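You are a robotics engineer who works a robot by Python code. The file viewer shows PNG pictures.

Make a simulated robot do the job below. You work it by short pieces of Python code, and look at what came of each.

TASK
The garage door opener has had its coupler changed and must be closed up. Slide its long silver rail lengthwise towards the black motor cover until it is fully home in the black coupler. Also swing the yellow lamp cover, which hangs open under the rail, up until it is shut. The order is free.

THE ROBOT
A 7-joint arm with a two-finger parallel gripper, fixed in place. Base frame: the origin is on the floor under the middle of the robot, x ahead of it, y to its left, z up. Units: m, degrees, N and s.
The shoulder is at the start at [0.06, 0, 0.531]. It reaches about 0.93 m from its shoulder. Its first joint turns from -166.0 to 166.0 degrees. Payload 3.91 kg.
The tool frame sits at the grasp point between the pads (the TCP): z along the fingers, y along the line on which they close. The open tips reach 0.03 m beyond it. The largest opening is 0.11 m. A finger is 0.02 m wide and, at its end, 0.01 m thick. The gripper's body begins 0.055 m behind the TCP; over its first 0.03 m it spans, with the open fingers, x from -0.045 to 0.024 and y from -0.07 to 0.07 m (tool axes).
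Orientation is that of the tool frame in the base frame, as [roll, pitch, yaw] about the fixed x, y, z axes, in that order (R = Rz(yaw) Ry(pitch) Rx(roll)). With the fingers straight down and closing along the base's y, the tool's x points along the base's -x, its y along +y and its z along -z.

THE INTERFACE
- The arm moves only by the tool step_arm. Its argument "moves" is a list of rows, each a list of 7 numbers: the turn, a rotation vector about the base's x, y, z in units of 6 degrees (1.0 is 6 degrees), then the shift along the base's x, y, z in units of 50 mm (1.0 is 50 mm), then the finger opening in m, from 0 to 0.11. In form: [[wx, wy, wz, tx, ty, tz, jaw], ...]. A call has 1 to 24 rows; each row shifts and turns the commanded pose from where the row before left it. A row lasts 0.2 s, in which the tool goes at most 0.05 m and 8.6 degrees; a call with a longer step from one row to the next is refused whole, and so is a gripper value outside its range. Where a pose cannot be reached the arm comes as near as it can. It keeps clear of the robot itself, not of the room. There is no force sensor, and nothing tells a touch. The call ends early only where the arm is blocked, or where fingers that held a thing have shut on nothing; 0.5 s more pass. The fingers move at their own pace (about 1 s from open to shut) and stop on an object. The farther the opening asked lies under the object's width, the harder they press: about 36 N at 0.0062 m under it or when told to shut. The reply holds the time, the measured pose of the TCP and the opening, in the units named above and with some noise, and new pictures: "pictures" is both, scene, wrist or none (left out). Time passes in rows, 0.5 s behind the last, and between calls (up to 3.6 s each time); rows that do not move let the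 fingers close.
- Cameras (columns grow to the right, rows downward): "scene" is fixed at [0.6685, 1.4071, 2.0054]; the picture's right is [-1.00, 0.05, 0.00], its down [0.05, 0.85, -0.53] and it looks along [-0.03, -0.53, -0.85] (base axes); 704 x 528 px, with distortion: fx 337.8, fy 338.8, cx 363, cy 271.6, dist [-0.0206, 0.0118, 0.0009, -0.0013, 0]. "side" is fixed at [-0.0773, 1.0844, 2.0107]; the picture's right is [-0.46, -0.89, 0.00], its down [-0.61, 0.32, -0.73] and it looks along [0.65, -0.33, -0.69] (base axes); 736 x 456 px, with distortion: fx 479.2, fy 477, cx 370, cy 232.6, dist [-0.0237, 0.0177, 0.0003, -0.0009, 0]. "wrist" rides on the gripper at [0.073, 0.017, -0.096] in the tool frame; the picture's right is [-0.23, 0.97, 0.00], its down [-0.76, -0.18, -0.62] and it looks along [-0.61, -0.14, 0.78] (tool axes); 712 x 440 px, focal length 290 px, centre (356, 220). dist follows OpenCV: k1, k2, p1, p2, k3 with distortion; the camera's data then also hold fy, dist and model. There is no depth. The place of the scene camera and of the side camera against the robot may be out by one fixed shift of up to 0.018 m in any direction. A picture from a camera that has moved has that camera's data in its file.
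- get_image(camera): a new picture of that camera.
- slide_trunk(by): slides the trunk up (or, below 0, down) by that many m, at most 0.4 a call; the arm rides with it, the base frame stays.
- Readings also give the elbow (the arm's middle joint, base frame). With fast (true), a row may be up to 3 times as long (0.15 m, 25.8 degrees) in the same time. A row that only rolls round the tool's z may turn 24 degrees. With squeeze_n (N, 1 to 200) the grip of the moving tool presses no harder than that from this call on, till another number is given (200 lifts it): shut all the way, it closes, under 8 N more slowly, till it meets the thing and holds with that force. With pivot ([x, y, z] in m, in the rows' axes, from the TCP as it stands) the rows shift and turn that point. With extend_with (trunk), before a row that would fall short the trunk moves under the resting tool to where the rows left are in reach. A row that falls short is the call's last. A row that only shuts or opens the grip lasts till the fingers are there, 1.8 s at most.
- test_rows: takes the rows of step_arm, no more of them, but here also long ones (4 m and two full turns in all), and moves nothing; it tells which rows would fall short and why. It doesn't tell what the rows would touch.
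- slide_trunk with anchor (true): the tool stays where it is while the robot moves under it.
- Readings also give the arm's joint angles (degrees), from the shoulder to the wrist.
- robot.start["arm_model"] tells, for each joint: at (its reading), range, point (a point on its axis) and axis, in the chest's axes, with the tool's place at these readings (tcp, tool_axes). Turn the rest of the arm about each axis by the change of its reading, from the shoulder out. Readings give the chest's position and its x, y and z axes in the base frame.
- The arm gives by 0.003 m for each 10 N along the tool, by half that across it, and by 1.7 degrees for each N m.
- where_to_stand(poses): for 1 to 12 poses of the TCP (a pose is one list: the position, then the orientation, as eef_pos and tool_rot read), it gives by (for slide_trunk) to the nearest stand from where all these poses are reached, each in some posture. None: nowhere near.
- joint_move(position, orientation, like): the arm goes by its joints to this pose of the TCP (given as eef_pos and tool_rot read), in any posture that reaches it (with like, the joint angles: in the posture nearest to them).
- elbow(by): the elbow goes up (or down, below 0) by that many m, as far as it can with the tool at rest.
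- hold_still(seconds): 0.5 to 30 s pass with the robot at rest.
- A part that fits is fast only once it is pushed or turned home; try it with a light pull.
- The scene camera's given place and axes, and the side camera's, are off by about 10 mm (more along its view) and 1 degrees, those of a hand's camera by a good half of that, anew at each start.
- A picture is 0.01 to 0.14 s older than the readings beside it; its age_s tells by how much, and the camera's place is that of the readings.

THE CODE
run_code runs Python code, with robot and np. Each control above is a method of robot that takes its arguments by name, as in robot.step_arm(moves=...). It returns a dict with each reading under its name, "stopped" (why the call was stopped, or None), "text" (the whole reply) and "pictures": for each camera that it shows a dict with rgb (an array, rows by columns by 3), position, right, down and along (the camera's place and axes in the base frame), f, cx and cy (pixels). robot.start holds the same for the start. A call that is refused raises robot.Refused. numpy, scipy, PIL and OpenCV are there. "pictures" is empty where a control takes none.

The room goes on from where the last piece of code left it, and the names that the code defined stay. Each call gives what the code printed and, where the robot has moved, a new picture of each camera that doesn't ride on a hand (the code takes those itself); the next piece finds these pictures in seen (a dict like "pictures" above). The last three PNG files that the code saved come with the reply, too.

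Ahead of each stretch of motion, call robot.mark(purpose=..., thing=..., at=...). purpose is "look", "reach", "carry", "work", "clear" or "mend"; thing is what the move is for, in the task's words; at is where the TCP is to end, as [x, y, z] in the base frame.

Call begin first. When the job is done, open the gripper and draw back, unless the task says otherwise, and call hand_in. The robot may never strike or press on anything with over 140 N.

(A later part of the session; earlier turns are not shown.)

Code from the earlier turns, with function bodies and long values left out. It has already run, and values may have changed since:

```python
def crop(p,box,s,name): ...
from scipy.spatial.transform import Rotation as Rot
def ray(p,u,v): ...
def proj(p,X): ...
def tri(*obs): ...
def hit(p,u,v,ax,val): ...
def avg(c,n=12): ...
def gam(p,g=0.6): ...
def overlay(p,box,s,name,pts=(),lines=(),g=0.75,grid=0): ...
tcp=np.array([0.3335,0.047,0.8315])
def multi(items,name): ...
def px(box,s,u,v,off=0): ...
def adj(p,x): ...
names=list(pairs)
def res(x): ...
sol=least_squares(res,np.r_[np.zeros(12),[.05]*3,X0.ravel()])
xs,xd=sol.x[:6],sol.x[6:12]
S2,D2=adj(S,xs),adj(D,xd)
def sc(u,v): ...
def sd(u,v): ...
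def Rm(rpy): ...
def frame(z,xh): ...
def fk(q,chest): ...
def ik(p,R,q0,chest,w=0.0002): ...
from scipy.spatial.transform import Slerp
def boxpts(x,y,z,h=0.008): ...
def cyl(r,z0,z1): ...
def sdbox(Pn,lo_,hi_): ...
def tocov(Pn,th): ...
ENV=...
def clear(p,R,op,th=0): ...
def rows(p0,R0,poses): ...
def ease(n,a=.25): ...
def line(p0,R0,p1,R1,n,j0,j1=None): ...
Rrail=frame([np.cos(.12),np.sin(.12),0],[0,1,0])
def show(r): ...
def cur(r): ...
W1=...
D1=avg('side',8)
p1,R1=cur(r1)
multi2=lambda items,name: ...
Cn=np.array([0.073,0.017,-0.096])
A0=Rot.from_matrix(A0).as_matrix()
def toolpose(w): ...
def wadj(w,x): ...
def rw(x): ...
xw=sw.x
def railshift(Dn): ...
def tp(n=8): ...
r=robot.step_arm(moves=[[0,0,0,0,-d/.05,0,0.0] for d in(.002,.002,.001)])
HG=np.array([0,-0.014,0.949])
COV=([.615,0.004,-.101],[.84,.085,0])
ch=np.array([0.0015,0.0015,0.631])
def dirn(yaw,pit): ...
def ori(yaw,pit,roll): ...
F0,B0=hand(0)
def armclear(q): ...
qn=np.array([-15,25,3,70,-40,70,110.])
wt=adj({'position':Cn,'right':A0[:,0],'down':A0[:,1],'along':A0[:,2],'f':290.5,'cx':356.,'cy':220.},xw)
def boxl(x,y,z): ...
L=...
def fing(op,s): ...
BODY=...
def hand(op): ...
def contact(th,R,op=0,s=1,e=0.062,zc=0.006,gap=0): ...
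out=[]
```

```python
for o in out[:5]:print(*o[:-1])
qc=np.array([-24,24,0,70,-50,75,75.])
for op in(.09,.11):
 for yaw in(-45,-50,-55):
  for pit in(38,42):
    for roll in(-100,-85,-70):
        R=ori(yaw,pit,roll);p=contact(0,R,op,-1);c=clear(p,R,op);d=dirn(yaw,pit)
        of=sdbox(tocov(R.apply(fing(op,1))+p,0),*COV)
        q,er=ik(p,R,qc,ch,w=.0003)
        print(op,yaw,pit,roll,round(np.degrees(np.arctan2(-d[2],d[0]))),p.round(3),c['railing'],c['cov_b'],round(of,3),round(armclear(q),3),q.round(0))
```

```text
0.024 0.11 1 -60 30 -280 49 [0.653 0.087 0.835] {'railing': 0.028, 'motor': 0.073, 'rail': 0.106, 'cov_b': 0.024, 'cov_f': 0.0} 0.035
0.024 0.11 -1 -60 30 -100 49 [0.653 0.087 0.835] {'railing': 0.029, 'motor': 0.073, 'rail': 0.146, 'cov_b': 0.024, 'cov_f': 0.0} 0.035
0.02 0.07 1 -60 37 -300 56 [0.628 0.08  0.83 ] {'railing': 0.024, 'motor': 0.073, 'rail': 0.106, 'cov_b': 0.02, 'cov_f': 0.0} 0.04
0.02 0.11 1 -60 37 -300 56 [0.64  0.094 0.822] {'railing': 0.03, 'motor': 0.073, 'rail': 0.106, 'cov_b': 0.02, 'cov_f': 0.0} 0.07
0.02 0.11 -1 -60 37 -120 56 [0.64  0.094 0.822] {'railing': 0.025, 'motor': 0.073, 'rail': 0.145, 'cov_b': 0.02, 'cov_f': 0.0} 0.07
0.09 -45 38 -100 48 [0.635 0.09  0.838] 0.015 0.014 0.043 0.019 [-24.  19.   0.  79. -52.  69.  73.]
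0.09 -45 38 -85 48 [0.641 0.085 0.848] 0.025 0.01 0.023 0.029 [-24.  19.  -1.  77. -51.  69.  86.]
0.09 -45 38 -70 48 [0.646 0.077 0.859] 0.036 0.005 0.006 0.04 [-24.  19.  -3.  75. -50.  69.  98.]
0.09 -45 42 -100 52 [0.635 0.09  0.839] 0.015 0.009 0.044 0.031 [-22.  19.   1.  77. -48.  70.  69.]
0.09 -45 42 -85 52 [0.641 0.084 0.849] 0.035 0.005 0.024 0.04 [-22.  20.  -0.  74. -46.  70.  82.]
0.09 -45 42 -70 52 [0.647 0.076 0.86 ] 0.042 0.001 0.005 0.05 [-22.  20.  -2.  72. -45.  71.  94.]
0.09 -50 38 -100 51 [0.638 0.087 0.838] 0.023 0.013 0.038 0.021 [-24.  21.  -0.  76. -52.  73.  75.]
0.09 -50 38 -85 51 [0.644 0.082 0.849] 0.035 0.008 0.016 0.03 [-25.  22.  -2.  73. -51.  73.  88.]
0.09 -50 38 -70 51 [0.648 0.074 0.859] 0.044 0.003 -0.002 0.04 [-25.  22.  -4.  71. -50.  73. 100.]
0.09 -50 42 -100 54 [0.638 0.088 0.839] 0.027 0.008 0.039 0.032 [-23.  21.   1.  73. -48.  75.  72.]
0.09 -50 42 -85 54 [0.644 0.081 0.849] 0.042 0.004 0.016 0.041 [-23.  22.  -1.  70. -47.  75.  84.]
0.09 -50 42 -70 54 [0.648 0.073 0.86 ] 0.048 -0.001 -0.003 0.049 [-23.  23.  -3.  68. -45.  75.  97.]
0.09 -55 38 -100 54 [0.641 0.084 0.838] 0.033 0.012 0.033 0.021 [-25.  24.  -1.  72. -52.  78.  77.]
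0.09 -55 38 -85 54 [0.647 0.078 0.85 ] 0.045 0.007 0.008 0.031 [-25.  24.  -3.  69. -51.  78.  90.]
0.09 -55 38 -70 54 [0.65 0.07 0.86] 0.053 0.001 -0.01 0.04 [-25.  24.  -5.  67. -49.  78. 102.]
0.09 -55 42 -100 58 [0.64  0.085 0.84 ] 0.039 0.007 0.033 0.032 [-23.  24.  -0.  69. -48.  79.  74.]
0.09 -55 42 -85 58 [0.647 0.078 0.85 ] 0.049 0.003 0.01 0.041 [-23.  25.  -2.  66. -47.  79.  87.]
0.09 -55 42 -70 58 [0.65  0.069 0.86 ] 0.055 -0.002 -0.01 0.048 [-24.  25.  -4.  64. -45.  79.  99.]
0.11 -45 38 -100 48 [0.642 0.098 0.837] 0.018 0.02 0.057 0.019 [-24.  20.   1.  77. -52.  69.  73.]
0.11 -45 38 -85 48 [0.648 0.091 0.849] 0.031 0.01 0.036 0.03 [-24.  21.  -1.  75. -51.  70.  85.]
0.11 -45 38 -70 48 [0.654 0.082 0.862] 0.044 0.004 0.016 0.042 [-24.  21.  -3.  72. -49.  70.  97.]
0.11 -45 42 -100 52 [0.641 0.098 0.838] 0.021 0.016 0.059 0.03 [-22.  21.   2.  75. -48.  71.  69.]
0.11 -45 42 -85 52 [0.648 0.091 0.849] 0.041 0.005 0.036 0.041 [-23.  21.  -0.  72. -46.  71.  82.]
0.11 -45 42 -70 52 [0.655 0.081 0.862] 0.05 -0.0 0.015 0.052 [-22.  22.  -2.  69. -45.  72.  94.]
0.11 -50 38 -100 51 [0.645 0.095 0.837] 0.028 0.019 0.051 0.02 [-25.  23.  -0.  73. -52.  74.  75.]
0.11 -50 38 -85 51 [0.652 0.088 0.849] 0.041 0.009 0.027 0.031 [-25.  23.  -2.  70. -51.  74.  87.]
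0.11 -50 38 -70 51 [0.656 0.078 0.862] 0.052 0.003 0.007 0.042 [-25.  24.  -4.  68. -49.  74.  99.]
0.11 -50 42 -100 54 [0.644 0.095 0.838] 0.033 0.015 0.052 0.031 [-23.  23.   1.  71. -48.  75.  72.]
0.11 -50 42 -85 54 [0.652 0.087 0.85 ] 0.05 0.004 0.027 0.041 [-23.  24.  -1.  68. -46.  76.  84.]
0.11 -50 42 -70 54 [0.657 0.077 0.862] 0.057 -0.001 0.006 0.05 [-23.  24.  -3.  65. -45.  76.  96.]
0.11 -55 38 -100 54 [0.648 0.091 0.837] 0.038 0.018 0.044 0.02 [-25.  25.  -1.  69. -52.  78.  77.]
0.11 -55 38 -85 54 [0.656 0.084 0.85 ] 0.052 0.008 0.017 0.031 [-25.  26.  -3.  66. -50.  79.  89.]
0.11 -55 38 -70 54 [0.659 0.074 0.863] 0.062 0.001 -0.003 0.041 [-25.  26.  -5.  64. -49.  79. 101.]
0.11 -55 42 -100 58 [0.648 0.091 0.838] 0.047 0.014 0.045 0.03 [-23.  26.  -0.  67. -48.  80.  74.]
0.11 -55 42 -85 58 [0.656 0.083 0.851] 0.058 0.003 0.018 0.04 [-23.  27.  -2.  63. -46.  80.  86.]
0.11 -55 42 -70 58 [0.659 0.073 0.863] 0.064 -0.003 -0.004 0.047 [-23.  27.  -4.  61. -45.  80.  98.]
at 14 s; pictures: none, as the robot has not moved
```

```python
from scipy.interpolate import CubicSpline,PchipInterpolator
Rs=ori(-50,41,-102);Re=ori(-25,15,-95);SL=Slerp([0,1],Rot.concatenate([Rs,Re]))
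def swing(th,gap=0):
    u=np.clip(th/75,0,1);R=SL(np.sin(u*np.pi/2))
    zc=np.interp(th,[0,45,80],[.006,.006,-.008]);e=np.interp(th,[0,90],[.060,.062])
    return contact(th,R,.11,-1,e=e,zc=zc,gap=gap),R
def contact(th,R,op=0,s=1,e=0.062,zc=0.006,gap=0):
    Rc=Rot.from_rotvec([np.radians(th),0,0]);Rl=Rc.inv()*R
    d=Rl.apply([0,0,1]);nn=np.cross(d,[0,1,0]);nn/=np.linalg.norm(nn)
    if nn[0]<0:nn=np.array([0,0,1.])
    F=fing(op,s)
    base=np.array([COV[0][0],e,COV[0][2]])-Rl.apply([0,s*(op/2+.005),zc]);f=Rl.apply(F[F[:,2]>-.04])
    a,b=0,.06
    for i in range(12):
        m=(a+b)/2
        if sdbox(f+base-nn*m,*COV)>0:b=m
        else:a=m
    return Rc.apply(base-nn*(b+gap))+HG
q=qc
for th in range(0,96,10):
    p,R=swing(th);q,er=ik(p,R,q,ch,w=.0003)
    print(th,p.round(3),clear(p,R,.11,th),round(sdbox(tocov(R.apply(fing(.11,1))+p,th),*COV),3),'tip',tocov(R.apply([0,-.06,.03])+p,th).round(3),round(armclear(q),3),q.round(0))
pa=np.array([.728,.164,1.0765]);ps,_=swing(0,.007);ppre=ps+[-.008,.05,.035]
way=np.array([pa,[.675,.16,1.0765],[.635,.162,1.04],[.622,.165,.95],ppre])
tt=np.r_[0,np.cumsum(np.linalg.norm(np.diff(way,axis=0),axis=1))];tt/=tt[-1]
sp=PchipInterpolator(tt,way);sl=Slerp([0,1],Rot.concatenate([Rrail,Rs]))
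path=[(sp(s),sl(np.clip((s-.14)/.86,0,1)),min(.11,.08+s*.2)) for s in ease(24,.13)]
q=np.array(r['joint angles'])
for p,R,j in path+[(ps,Rs,.11)]:
    q,er=ik(p,R,q,ch,w=.0003);print(p.round(3),list(clear(p,R,j).values()),round(armclear(q),3),q.round(0))
mv=rows(pa,Rrail,path);print(max(np.linalg.norm(m[:3])*6 for m in mv));print(robot.test_rows(moves=mv)['text'])
```

```text
0 [0.644 0.093 0.836] {'railing': 0.03, 'motor': 0.071, 'rail': 0.141, 'cov_b': 0.016, 'cov_f': 0.0} 0.053 tip [ 0.618  0.046 -0.123] 0.027 [-23.  23.   1.  72. -49.  75.  71.]
10 [0.642 0.114 0.848] {'railing': 0.019, 'motor': 0.08, 'rail': 0.145, 'cov_b': 0.028, 'cov_f': 0.0} 0.06 tip [ 0.622  0.045 -0.121] 0.022 [-26.  21.   1.  76. -54.  70.  74.]
20 [0.641 0.133 0.863] {'railing': 0.011, 'motor': 0.085, 'rail': 0.145, 'cov_b': 0.035, 'cov_f': 0.0} 0.068 tip [ 0.627  0.044 -0.117] 0.02 [-28.  19.   1.  79. -60.  67.  77.]
30 [0.64  0.148 0.879] {'railing': 0.008, 'motor': 0.094, 'rail': 0.139, 'cov_b': 0.041, 'cov_f': 0.0} 0.076 tip [ 0.631  0.045 -0.115] 0.021 [-30.  17.   1.  80. -65.  64.  80.]
40 [0.639 0.16  0.899] {'railing': 0.006, 'motor': 0.103, 'rail': 0.129, 'cov_b': 0.044, 'cov_f': 0.0} 0.084 tip [ 0.634  0.046 -0.112] 0.028 [-31.  16.   1.  81. -69.  62.  81.]
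50 [0.638 0.168 0.918] {'railing': 0.005, 'motor': 0.112, 'rail': 0.121, 'cov_b': 0.045, 'cov_f': 0.0} 0.093 tip [ 0.637  0.047 -0.111] 0.036 [-32.  15.   1.  81. -72.  60.  81.]
60 [0.64  0.172 0.939] {'railing': 0.007, 'motor': 0.116, 'rail': 0.11, 'cov_b': 0.046, 'cov_f': 0.0} 0.1 tip [ 0.641  0.048 -0.11 ] 0.048 [-32.  14.   1.  80. -74.  59.  80.]
70 [0.643 0.172 0.96 ] {'railing': 0.009, 'motor': 0.115, 'rail': 0.099, 'cov_b': 0.046, 'cov_f': 0.0} 0.106 tip [ 0.645  0.048 -0.109] 0.066 [-31.  14.   1.  77. -73.  59.  77.]
80 [0.646 0.167 0.982] {'railing': 0.019, 'motor': 0.111, 'rail': 0.08, 'cov_b': 0.048, 'cov_f': 0.0} 0.109 tip [ 0.648  0.049 -0.107] 0.086 [-31.  15.   1.  73. -71.  59.  73.]
90 [0.646 0.158 1.004] {'railing': 0.038, 'motor': 0.102, 'rail': 0.059, 'cov_b': 0.052, 'cov_f': 0.0} 0.109 tip [ 0.648  0.052 -0.105] 0.106 [-30.  15.   2.  69. -69.  59.  69.]
[0.726 0.164 1.076] [0.129, 0.121, 0.015, 0.091, 0.1] 0.112 [ -8.  18.  13.  62. -55.  16. 140.]
[0.718 0.163 1.076] [0.129, 0.121, 0.018, 0.091, 0.098] 0.114 [ -9.  16.  12.  64. -56.  16. 141.]
[0.707 0.162 1.076] [0.129, 0.12, 0.021, 0.09, 0.095] 0.118 [ -9.  14.  11.  67. -57.  15. 144.]
[0.693 0.161 1.076] [0.129, 0.119, 0.026, 0.091, 0.091] 0.121 [-10.  12.  10.  70. -59.  15. 146.]
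[0.68  0.16  1.076] [0.135, 0.118, 0.028, 0.093, 0.088] 0.129 [ -8.  10.  13.  71. -54.  17. 139.]
[0.669 0.16  1.075] [0.136, 0.118, 0.024, 0.095, 0.088] 0.142 [ -5.   9.  17.  71. -46.  22. 126.]
[0.656 0.16  1.068] [0.128, 0.119, 0.018, 0.094, 0.084] 0.15 [ -4.   8.  19.  71. -42.  27. 119.]
[0.645 0.161 1.057] [0.116, 0.121, 0.019, 0.093, 0.077] 0.154 [ -4.   7.  20.  72. -40.  31. 114.]
[0.637 0.162 1.045] [0.105, 0.122, 0.022, 0.092, 0.069] 0.155 [ -4.   7.  20.  72. -39.  36. 109.]
[0.633 0.162 1.034] [0.097, 0.124, 0.023, 0.091, 0.061] 0.156 [ -5.   7.  21.  72. -39.  40. 105.]
[0.63  0.163 1.022] [0.09, 0.126, 0.023, 0.089, 0.055] 0.154 [ -5.   8.  22.  71. -39.  45. 102.]
[0.627 0.163 1.008] [0.082, 0.129, 0.026, 0.088, 0.049] 0.151 [ -6.   9.  22.  70. -40.  49.  99.]
[0.625 0.164 0.994] [0.074, 0.132, 0.039, 0.086, 0.046] 0.146 [ -7.  10.  22.  70. -42.  54.  97.]
[0.624 0.164 0.98 ] [0.067, 0.128, 0.054, 0.084, 0.042] 0.14 [ -9.  11.  22.  69. -43.  58.  94.]
[0.622 0.165 0.966] [0.06, 0.125, 0.067, 0.082, 0.039] 0.132 [-10.  13.  22.  69. -45.  62.  92.]
[0.622 0.165 0.952] [0.047, 0.122, 0.081, 0.081, 0.036] 0.124 [-11.  14.  22.  68. -47.  66.  90.]
[0.622 0.164 0.939] [0.036, 0.119, 0.089, 0.079, 0.033] 0.115 [-12.  16.  22.  67. -48.  70.  87.]
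[0.623 0.163 0.925] [0.026, 0.114, 0.1, 0.077, 0.03] 0.105 [-13.  18.  22.  66. -50.  74.  85.]
[0.623 0.159 0.912] [0.017, 0.11, 0.106, 0.074, 0.025] 0.094 [-15.  19.  22.  65. -51.  77.  82.]
[0.625 0.156 0.899] [0.01, 0.106, 0.112, 0.071, 0.021] 0.082 [-15.  21.  21.  65. -53.  80.  80.]
[0.627 0.151 0.886] [0.011, 0.101, 0.117, 0.068, 0.016] 0.07 [-16.  23.  20.  64. -55.  83.  77.]
[0.628 0.147 0.876] [0.014, 0.099, 0.121, 0.065, 0.012] 0.059 [-17.  25.  20.  64. -56.  86.  75.]
[0.63  0.144 0.869] [0.016, 0.097, 0.124, 0.063, 0.009] 0.053 [-17.  26.  20.  64. -57.  87.  73.]
[0.63  0.143 0.867] [0.017, 0.097, 0.126, 0.063, 0.008] 0.051 [-17.  26.  19.  63. -57.  87.  73.]
[0.638 0.093 0.832] [0.025, 0.073, 0.148, 0.016, 0.006] 0.023 [-12.  23.  18.  74. -56.  78.  75.]
5.524625993831753
every row is in reach
at 14 s; pictures: scene, side
```

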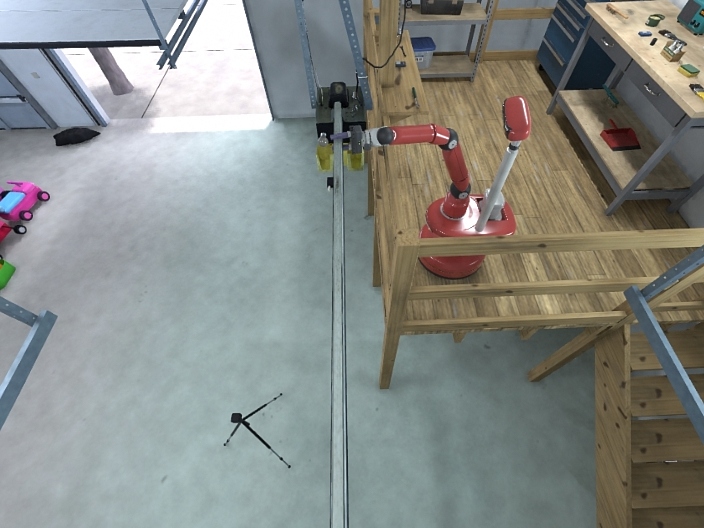

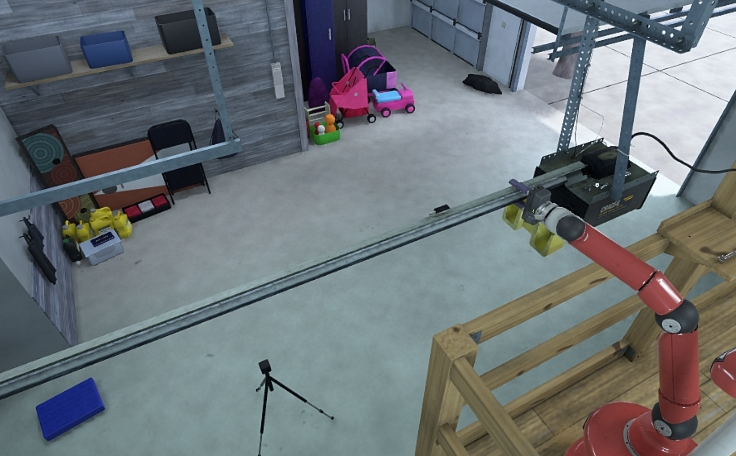

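```python
def swing(th,gap=0):
    R=ori(np.interp(th,[0,40,85],[-50,-50,-36]),np.interp(th,[0,8,80],[41,41,14]),np.interp(th,[0,60],[-102,-90]))
    zc=np.interp(th,[0,30,80],[.006,.004,-.012]);e=np.interp(th,[0,30,80],[.060,.064,.082])
    return contact(th,R,.11,-1,e=e,zc=zc,gap=gap),R
q=qc
for th in range(0,96,10):
    p,R=swing(th);q,er=ik(p,R,q,ch,w=.0003)
    print(th,p.round(3),list(clear(p,R,.11,th).values()),round(sdbox(tocov(R.apply(fing(.11,1))+p,th),*COV),3),'tip',tocov(R.apply([0,-.06,.03])+p,th).round(3),round(armclear(q),3),q.round(0))
ppre=ps+[.002,.058,.025]
way=np.array([pa,[.675,.16,1.0765],[.638,.164,1.04],[.636,.172,.95],ppre])
tt=np.r_[0,np.cumsum(np.linalg.norm(np.diff(way,axis=0),axis=1))];tt/=tt[-1]
sp=PchipInterpolator(tt,way)
path=[(sp(s),sl(np.clip((s-.15)/.7,0,1)),min(.11,.08+s*.2)) for s in ease(22,.13)]
q=np.array(r['joint angles'])
for p,R,j in path+[(ps,Rs,.11)]:
    q,er=ik(p,R,q,ch,w=.0003);print(p.round(3),list(clear(p,R,j).values()),round(armclear(q),3),q.round(0))
mv=rows(pa,Rrail,path);print(max(np.linalg.norm(m[:3])*6 for m in mv));print(robot.test_rows(moves=[[0,0,0,0,.4,0,.08]]+mv)['text'])
```

```text
0 [0.644 0.093 0.836] [0.03, 0.071, 0.141, 0.016, 0.0] 0.053 tip [ 0.618  0.046 -0.123] 0.027 [-23.  23.   1.  72. -49.  75.  71.]
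10 [0.646 0.111 0.849] [0.035, 0.08, 0.133, 0.024, 0.0] 0.055 tip [ 0.619  0.044 -0.121] 0.035 [-25.  24.   1.  68. -50.  78.  72.]
20 [0.649 0.127 0.864] [0.041, 0.084, 0.122, 0.031, 0.0] 0.056 tip [ 0.623  0.043 -0.118] 0.038 [-28.  26.  -0.  65. -53.  80.  75.]
30 [0.654 0.14  0.882] [0.048, 0.091, 0.11, 0.036, 0.0] 0.057 tip [ 0.626  0.042 -0.115] 0.042 [-30.  28.  -1.  60. -56.  82.  77.]
40 [0.659 0.151 0.902] [0.057, 0.1, 0.096, 0.039, 0.0] 0.059 tip [ 0.631  0.044 -0.112] 0.045 [-32.  30.  -2.  55. -59.  84.  77.]
50 [0.66  0.163 0.924] [0.055, 0.111, 0.084, 0.044, 0.0] 0.068 tip [ 0.635  0.047 -0.111] 0.053 [-34.  30.  -3.  55. -62.  82.  78.]
60 [0.66  0.171 0.95 ] [0.054, 0.117, 0.069, 0.051, 0.0] 0.076 tip [ 0.639  0.052 -0.111] 0.064 [-35.  29.  -3.  54. -65.  80.  78.]
70 [0.66  0.173 0.976] [0.053, 0.119, 0.06, 0.057, 0.0] 0.086 tip [ 0.643  0.059 -0.109] 0.077 [-35.  28.  -3.  53. -68.  77.  76.]
80 [0.661 0.169 1.004] [0.059, 0.114, 0.044, 0.061, 0.0] 0.094 tip [ 0.647  0.068 -0.108] 0.091 [-35.  26.  -4.  54. -70.  73.  74.]
90 [0.66  0.158 1.028] [0.073, 0.102, 0.022, 0.062, 0.0] 0.097 tip [ 0.648  0.072 -0.106] 0.109 [-34.  25.  -3.  51. -69.  72.  70.]
[0.725 0.164 1.076] [0.129, 0.121, 0.015, 0.091, 0.1] 0.112 [ -8.  18.  13.  63. -55.  16. 140.]
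[0.716 0.163 1.076] [0.129, 0.121, 0.018, 0.09, 0.097] 0.115 [ -9.  16.  12.  65. -56.  16. 142.]
[0.702 0.161 1.076] [0.129, 0.12, 0.023, 0.09, 0.093] 0.119 [-10.  13.  10.  68. -58.  15. 145.]
[0.687 0.16  1.076] [0.129, 0.119, 0.028, 0.091, 0.089] 0.122 [-10.  11.   9.  72. -60.  15. 147.]
[0.674 0.16  1.076] [0.137, 0.118, 0.027, 0.094, 0.089] 0.135 [ -7.   9.  15.  71. -50.  19. 133.]
[0.66  0.161 1.071] [0.132, 0.119, 0.019, 0.095, 0.086] 0.148 [ -5.   8.  18.  71. -42.  26. 120.]
[0.647 0.162 1.059] [0.118, 0.121, 0.017, 0.094, 0.079] 0.155 [ -4.   8.  20.  71. -39.  32. 113.]
[0.639 0.164 1.045] [0.107, 0.124, 0.019, 0.094, 0.069] 0.158 [ -5.   8.  21.  70. -39.  39. 107.]
[0.638 0.165 1.032] [0.101, 0.127, 0.016, 0.093, 0.06] 0.159 [ -6.   9.  22.  68. -39.  46. 102.]
[0.637 0.167 1.018] [0.096, 0.131, 0.013, 0.091, 0.053] 0.156 [ -7.  11.  22.  65. -41.  52.  97.]
[0.637 0.168 1.002] [0.09, 0.134, 0.028, 0.089, 0.048] 0.15 [ -9.  14.  22.  63. -43.  59.  93.]
[0.636 0.17  0.986] [0.084, 0.131, 0.042, 0.087, 0.045] 0.142 [-11.  16.  22.  61. -45.  65.  90.]
[0.636 0.171 0.97 ] [0.07, 0.128, 0.058, 0.085, 0.042] 0.132 [-14.  19.  22.  58. -47.  71.  86.]
[0.636 0.172 0.955] [0.057, 0.125, 0.068, 0.084, 0.039] 0.12 [-16.  21.  21.  56. -50.  76.  82.]
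[0.636 0.172 0.94 ] [0.045, 0.122, 0.08, 0.083, 0.036] 0.107 [-18.  24.  21.  54. -52.  82.  78.]
[0.636 0.17  0.925] [0.035, 0.118, 0.086, 0.082, 0.032] 0.092 [-19.  27.  20.  52. -54.  87.  74.]
[0.637 0.168 0.91 ] [0.027, 0.115, 0.092, 0.08, 0.029] 0.076 [-21.  29.  19.  51. -57.  91.  70.]
[0.638 0.164 0.895] [0.024, 0.111, 0.1, 0.078, 0.025] 0.062 [-22.  30.  18.  51. -58.  93.  68.]
[0.638 0.16  0.88 ] [0.025, 0.109, 0.11, 0.074, 0.02] 0.054 [-21.  29.  18.  56. -58.  91.  70.]
[0.639 0.155 0.868] [0.026, 0.108, 0.12, 0.069, 0.016] 0.047 [-20.  29.  18.  59. -57.  89.  72.]
[0.64  0.152 0.86 ] [0.026, 0.108, 0.126, 0.066, 0.013] 0.043 [-19.  28.  18.  61. -57.  87.  73.]
[0.64  0.151 0.857] [0.027, 0.108, 0.128, 0.065, 0.012] 0.041 [-19.  28.  18.  62. -57.  87.  73.]
[0.638 0.093 0.832] [0.025, 0.073, 0.148, 0.016, 0.006] 0.023 [-13.  22.  16.  74. -56.  78.  75.]
7.40341967875276
every row is in reach
at 14 s; pictures: scene, side
```

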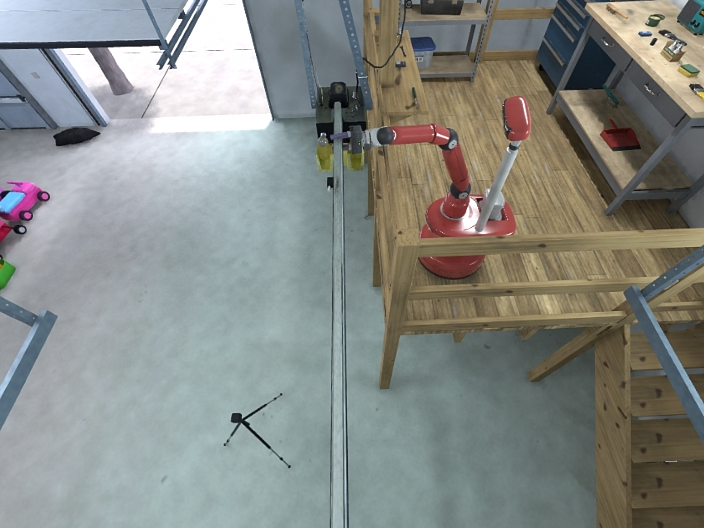

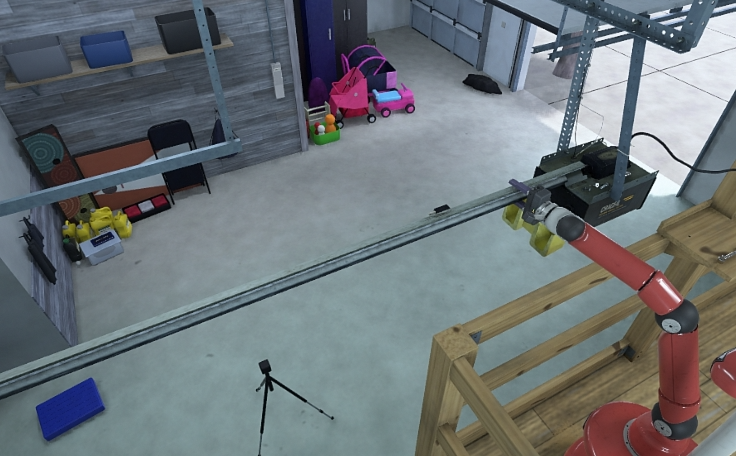

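```python
r=robot.step_arm(moves=[[0,0,0,0,d/.05,0,0.0] for d in(.009,.008,.004)]);show(r);print(r['chest axes'])
sh=railshift(avg('side',8));print(sh)
if sh[1]<-0.026:
    robot.mark(purpose='clear',thing='long silver rail',at=[0.668,0.16,1.0765])
    r=robot.step_arm(moves=[[0,0,0,0,0,0,.08]]);show(r)
    pa,Ra=tp();print(pa)
    way=np.array([pa,[.668,.16,1.0765],[.628,.164,1.04],[.634,.172,.95],ppre])
    tt=np.r_[0,np.cumsum(np.linalg.norm(np.diff(way,axis=0),axis=1))];tt/=tt[-1]
    sp=PchipInterpolator(tt,way);sl=Slerp([0,1],Rot.concatenate([Ra,Rs]))
    path=[(sp(s),sl(np.clip((s-.17)/.69,0,1)),min(.11,.08+s*.2)) for s in ease(22,.13)]
    print(np.min([list(clear(*a).values()) for a in path],0))
    mv=rows(pa,Ra,path);t=robot.test_rows(moves=mv)['text'];print(t)
    if 'every row is in reach' in t and r['opening']>.075:
        robot.mark(purpose='reach',thing='yellow lamp cover',at=[float(v) for v in ps.round(3)])
        r=robot.step_arm(moves=mv);show(r)
        W5=avg('wrist',4);D8=avg('side',8);S8=avg('scene',8);print(railshift(D8))
        def covl(th):return [Rot.from_rotvec([np.radians(th),0,0]).apply(l)+HG for l in boxl((COV[0][0],.693),(COV[0][1],COV[1][1]),(COV[0][2],0))]
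        overlay(wadj(W5,xw),(0,0,712,440),2,'a.png',lines=covl(0))
        overlay(adj(D8,xd),(470,170,670,340),5,'b.png',lines=covl(0))
```

```text
{'stopped': None, 't': 15.2, 'eef_pos': [0.7266, 0.1606, 1.0771], 'tool_rot': [90.0, -0.1, 97.2], 'opening': 0.0442, 'joint angles': [-7.1, 18.0, 13.8, 61.4, -52.7, 16.1, 137.3], 'elbow': [0.2088, 0.0289, 0.9766], 'chest position': [-0.0003, 0.0007, 0.6308]}
[[1.0, -0.0024, -0.002], [0.0024, 1.0, -0.0011], [0.002, 0.0011, 1.0]]
[-0.001  -0.0267  0.    ]
{'stopped': None, 't': 16.0, 'eef_pos': [0.7299, 0.1653, 1.0773], 'tool_rot': [90.0, 0.0, 96.7], 'opening': 0.0803, 'joint angles': [-8.6, 18.1, 12.3, 61.2, -54.3, 16.8, 139.2], 'elbow': [0.2113, 0.0298, 0.9771], 'chest position': [0.0019, 0.0005, 0.632]}
[0.7286 0.1636 1.0736]
[0.024 0.108 0.013 0.065 0.012]
every row is in reach
{'stopped': None, 't': 21.3, 'eef_pos': [0.641, 0.1534, 0.8593], 'tool_rot': [-166.9, 47.1, 147.8], 'opening': 0.1099, 'joint angles': [-18.0, 28.4, 19.7, 60.2, -57.5, 88.1, 72.9], 'elbow': [0.2516, 0.078, 0.9433], 'chest position': [0.0021, 0.0009, 0.6317]}
[-0.001  -0.0267  0.    ]
at 21 s; pictures: scene, side, a.png, b.png
```

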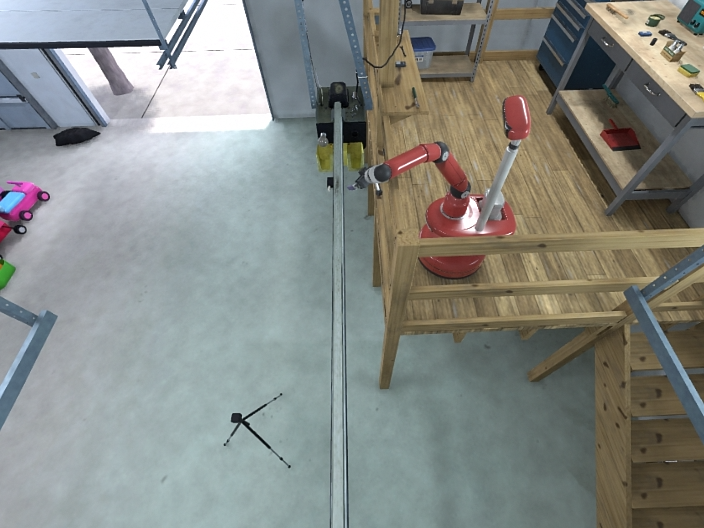

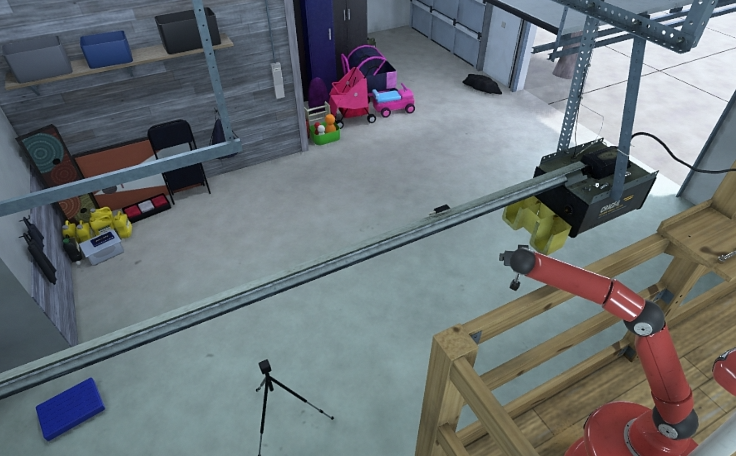

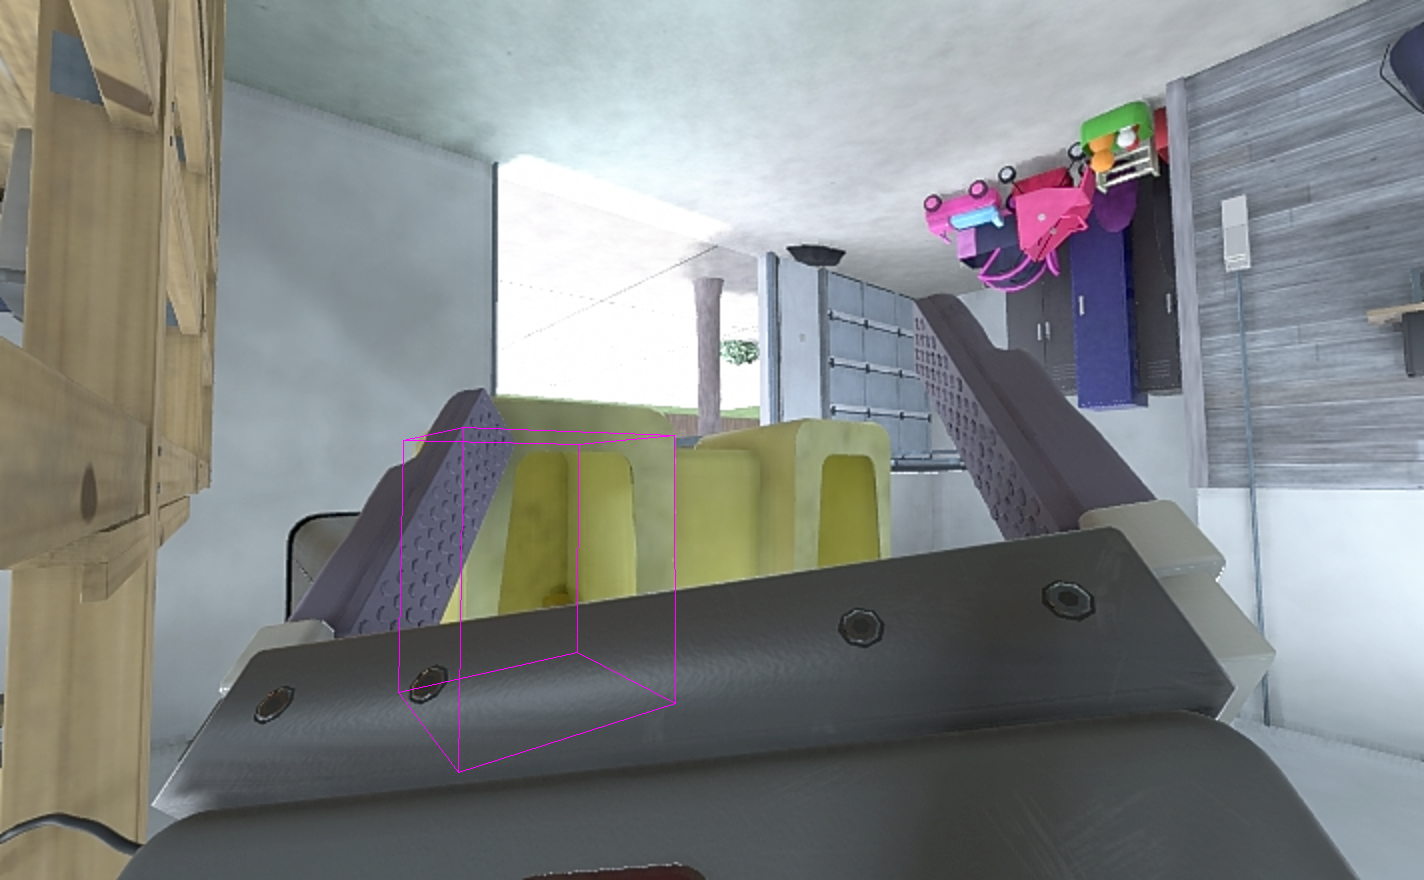

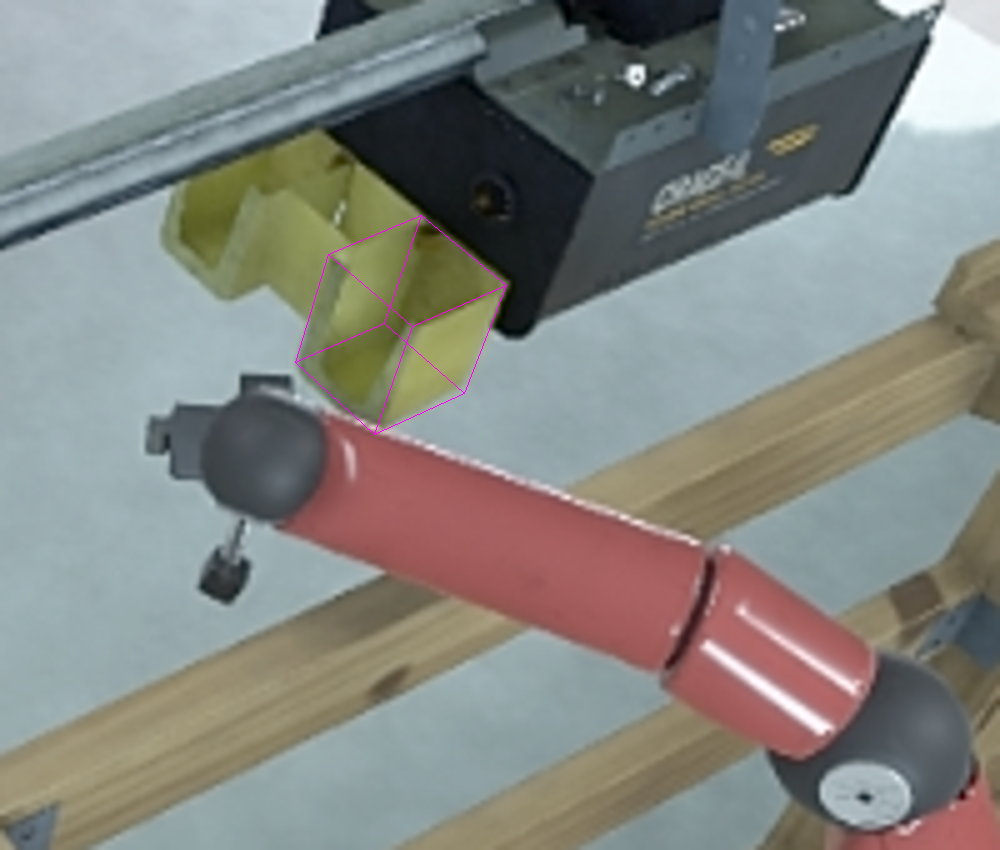

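```python
w5=wadj(W5,xw);print(w5['position'],tp())
XX=sol.x[15:].reshape(-1,3)
print(proj(w5,[XX[names.index(n)] for n in('w1','w2','w3','bag')])*2+1)
f=lambda u,v:(w5,u/2-.5,v/2-.5)
for y in(.066,.072):
    print([hit(*f(*a),1,y) for a in[(500,396),(570,401),(645,407),(670,425),(674,580),(440,625),(418,450),(810,420),(875,423),(890,440)]])
print('railing',[hit(*f(*a),0,.496) for a in[(0,572),(145,516),(0,337),(145,470)]])
print('railing',[hit(*f(*a),2,.903) for a in[(0,572),(145,516)]])
overlay(w5,(180,170,460,330),5,'a.png',lines=covl(0),g=.9)
overlay(D2,(520,210,580,262),16,'b.png',lines=covl(0),g=.9)
overlay(wadj(W1,xw),(60,200,320,370),5,'c.png',lines=covl(0),g=.9)
```

```text
[0.56234437 0.25357182 0.86183407] (array([0.6391, 0.1534, 0.8579]), Rotation.from_matrix(array([[-0.57535472,  0.66342169,  0.47837079],
                            [ 0.36324441,  0.73129107, -0.57729271],
                            [-0.73281678, -0.15838257, -0.66173599]])))
[[ 935.97135108  202.2106972 ]
 [ 982.11150123  188.30435386]
 [1011.34711076  174.0288799 ]
 [ 788.54300411  245.21035982]]
[array([0.6277, 0.066 , 0.8369]), array([0.652 , 0.066 , 0.8369]), array([0.6829, 0.066 , 0.837 ]), array([0.6946, 0.066 , 0.8434]), array([0.6961, 0.066 , 0.9041]), array([0.6107, 0.066 , 0.9068]), array([0.6038, 0.066 , 0.8548]), array([0.7776, 0.066 , 0.8373]), array([0.8307, 0.066 , 0.8363]), array([0.8444, 0.066 , 0.8452])]
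[array([0.6256, 0.072 , 0.8377]), array([0.6492, 0.072 , 0.8377]), array([0.6791, 0.072 , 0.8378]), array([0.6903, 0.072 , 0.844 ]), array([0.6918, 0.072 , 0.9028]), array([0.6091, 0.072 , 0.9053]), array([0.6025, 0.072 , 0.855 ]), array([0.7708, 0.072 , 0.8381]), array([0.8221, 0.072 , 0.8372]), array([0.8354, 0.072 , 0.8458])]
railing [array([ 0.496 , -0.0821,  0.8967]), array([ 0.496 , -0.5318,  0.9   ]), array([ 0.496 , -0.0671,  0.8115]), array([ 0.496 , -0.5162,  0.8557])]
railing [array([ 0.484, -0.143,  0.903]), array([ 0.4908, -0.5929,  0.903 ])]
at 21 s; pictures: a.png, b.png, c.png
```

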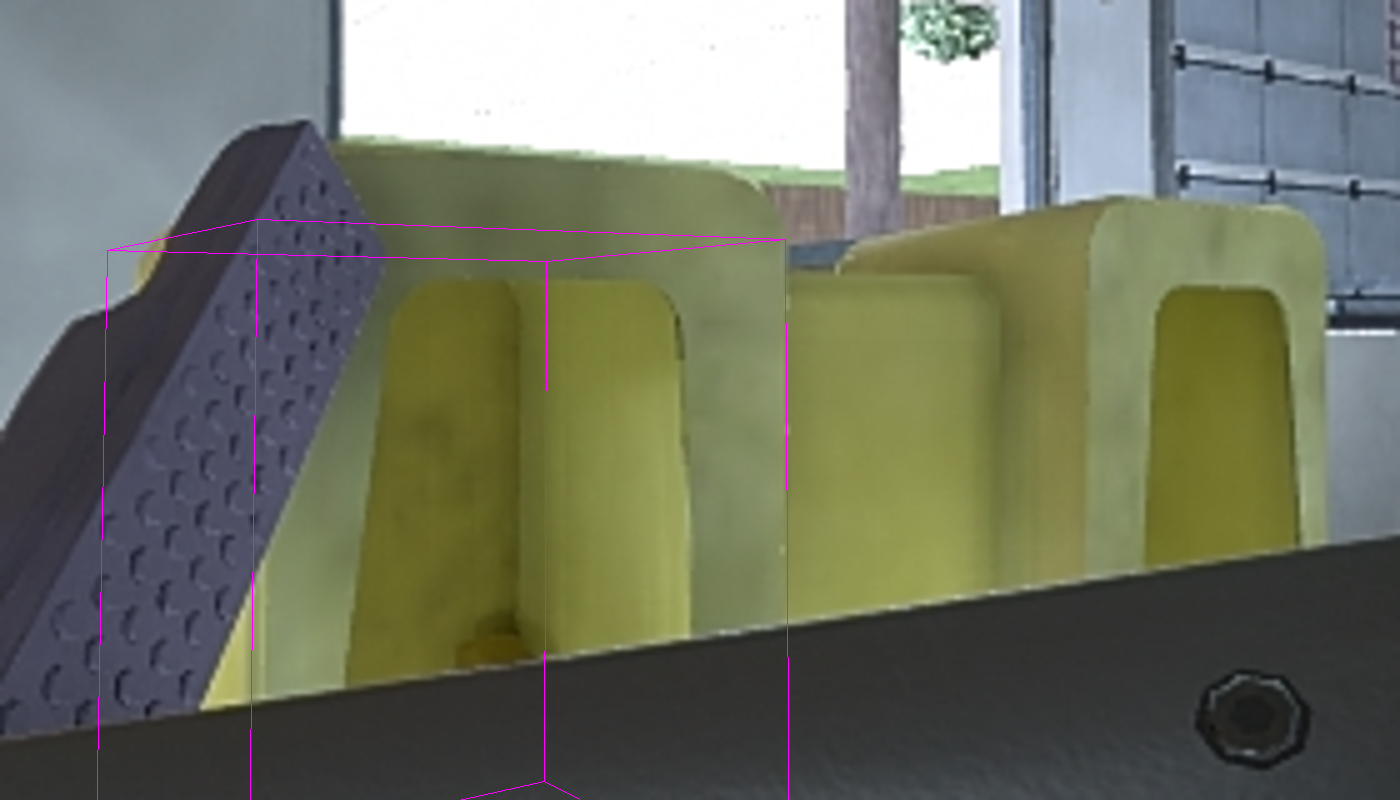

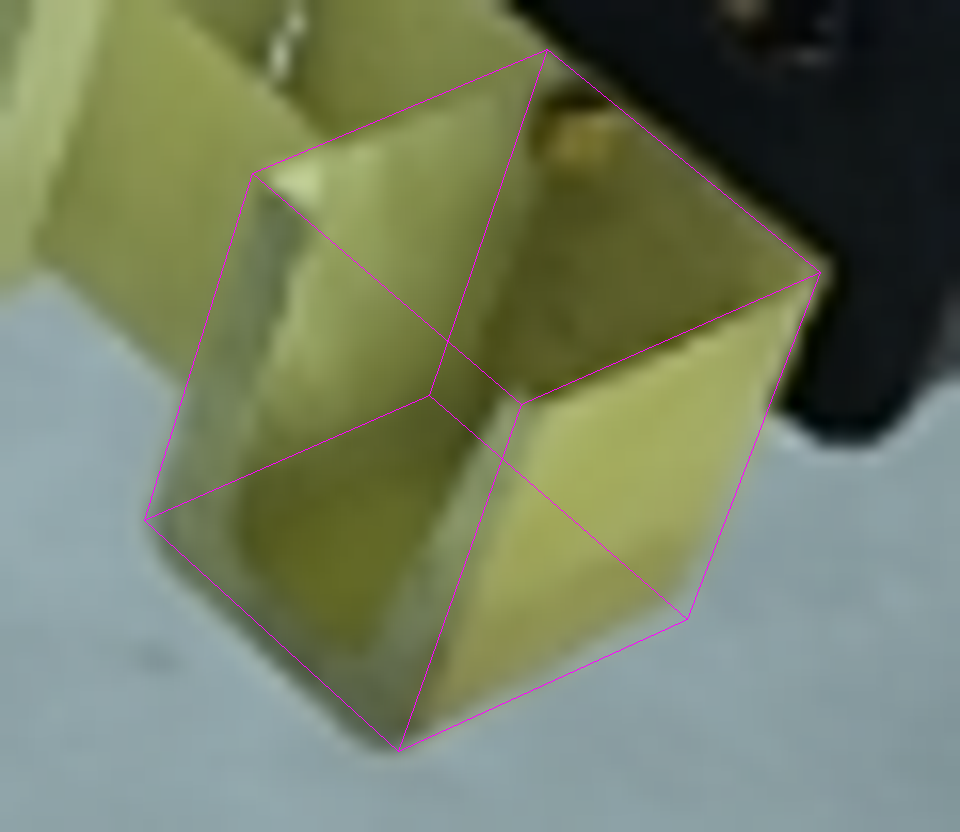

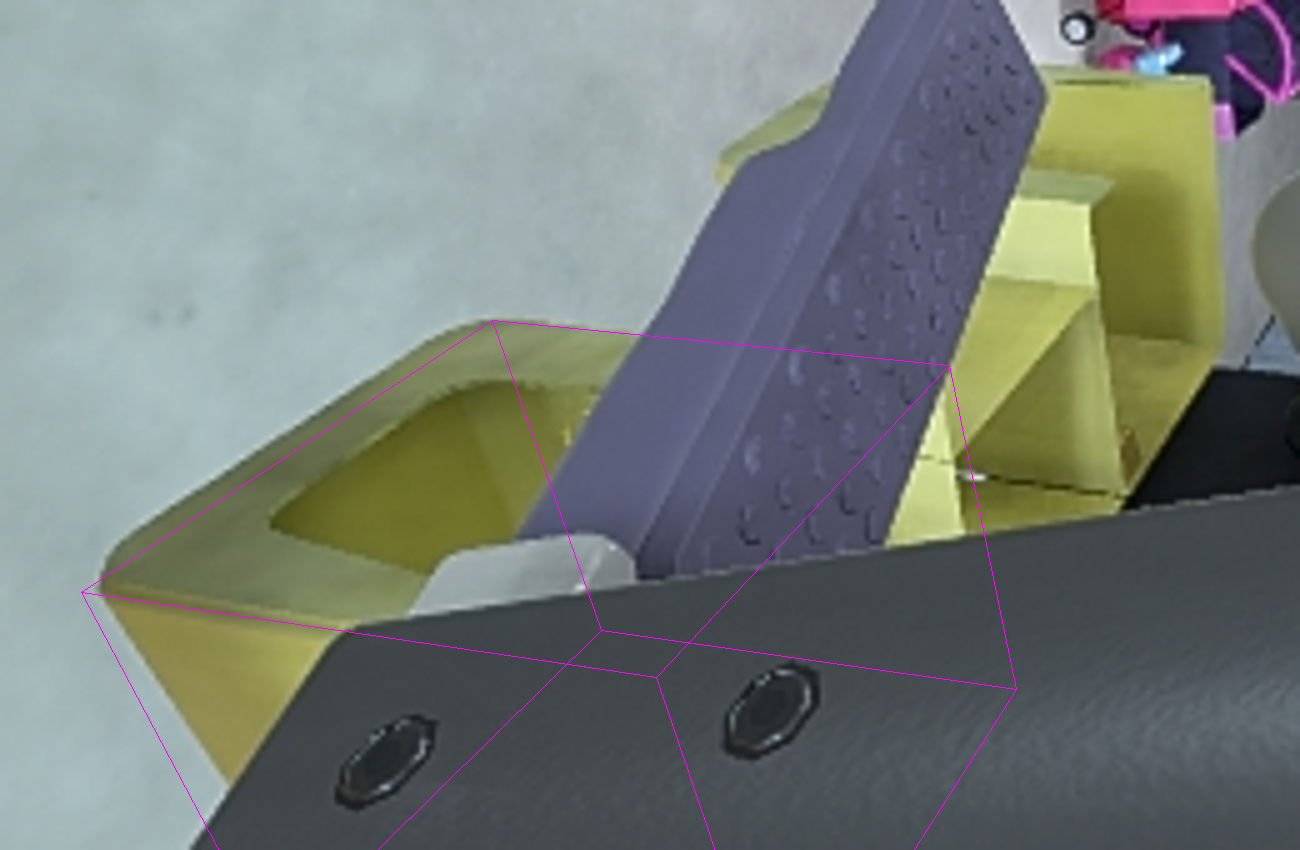

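```python
HG=np.array([0,-0.014,0.946]);COV=([.616,0.004,-.107],[.84,.084,0]);ENV['railing']=([.452,-.4,.81],[.498,.6,.902])
pc,Rc_=tp();ps,_=swing(0,.006);print(ps)
c1=np.array([ps[0],pc[1]-.002,ps[2]]);c2=np.array([ps[0],pc[1]-.015,ps[2]])
sl=Slerp([0,1],Rot.concatenate([Rc_,Rs]))
path=[((1-s)**3*pc+3*s*(1-s)**2*c1+3*s*s*(1-s)*c2+s**3*ps,sl(s),.11) for s in ease(9,.2)]
q=np.array(r['joint angles']);ok=True
for p,R,j in path:
    q,er=ik(p,R,q,ch,w=.0003);c=clear(p,R,j);print(p.round(3),list(c.values()),round(armclear(q),3),q.round(0))
    ok&=min(c.values())>0.003 and armclear(q)>.01
if ok:
    robot.mark(purpose='reach',thing='yellow lamp cover',at=[float(v) for v in ps.round(3)])
    r=robot.step_arm(moves=rows(pc,Rc_,path));show(r);print(tp()[0])
    W6=avg('wrist',4);D9=avg('side',6);S9=avg('scene',6)
    overlay(wadj(W6,xw),(0,0,712,440),2,'a.png',lines=covl(0))
    multi([(D9,(490,180,620,300),6),(S9,(310,120,410,220),7)],'b.png')
```

```text
[0.63980029 0.09346273 0.82391873]
[0.639 0.153 0.854] [0.026, 0.111, 0.131, 0.068, 0.015] 0.043 [-18.  28.  20.  62. -58.  88.  74.]
[0.639 0.152 0.845] [0.026, 0.114, 0.139, 0.067, 0.013] 0.036 [-18.  28.  20.  64. -58.  86.  75.]
[0.64  0.148 0.836] [0.027, 0.116, 0.144, 0.064, 0.011] 0.029 [-17.  28.  19.  66. -58.  85.  76.]
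[0.64  0.143 0.83 ] [0.027, 0.115, 0.147, 0.059, 0.011] 0.024 [-16.  27.  19.  68. -58.  84.  77.]
[0.64  0.135 0.827] [0.027, 0.11, 0.15, 0.052, 0.009] 0.021 [-16.  26.  19.  70. -57.  82.  77.]
[0.64  0.125 0.825] [0.027, 0.103, 0.151, 0.043, 0.007] 0.02 [-14.  25.  19.  71. -57.  81.  77.]
[0.64  0.112 0.824] [0.026, 0.093, 0.152, 0.033, 0.005] 0.02 [-13.  24.  19.  73. -57.  79.  77.]
[0.64  0.099 0.824] [0.026, 0.083, 0.152, 0.022, 0.005] 0.02 [-12.  23.  19.  75. -57.  78.  76.]
[0.64  0.093 0.824] [0.026, 0.079, 0.152, 0.017, 0.005] 0.02 [-11.  23.  18.  75. -57.  77.  76.]
{'stopped': None, 't': 23.6, 'eef_pos': [0.6406, 0.0934, 0.8272], 'tool_rot': [-167.0, 47.7, 148.1], 'opening': 0.1099, 'joint angles': [-9.8, 22.6, 20.3, 74.8, -56.9, 77.4, 75.7], 'elbow': [0.2324, 0.0449, 0.9627], 'chest position': [0.0007, 0.002, 0.6308]}
[0.6406 0.0931 0.8256]
at 24 s; pictures: scene, side, a.png, b.png
```

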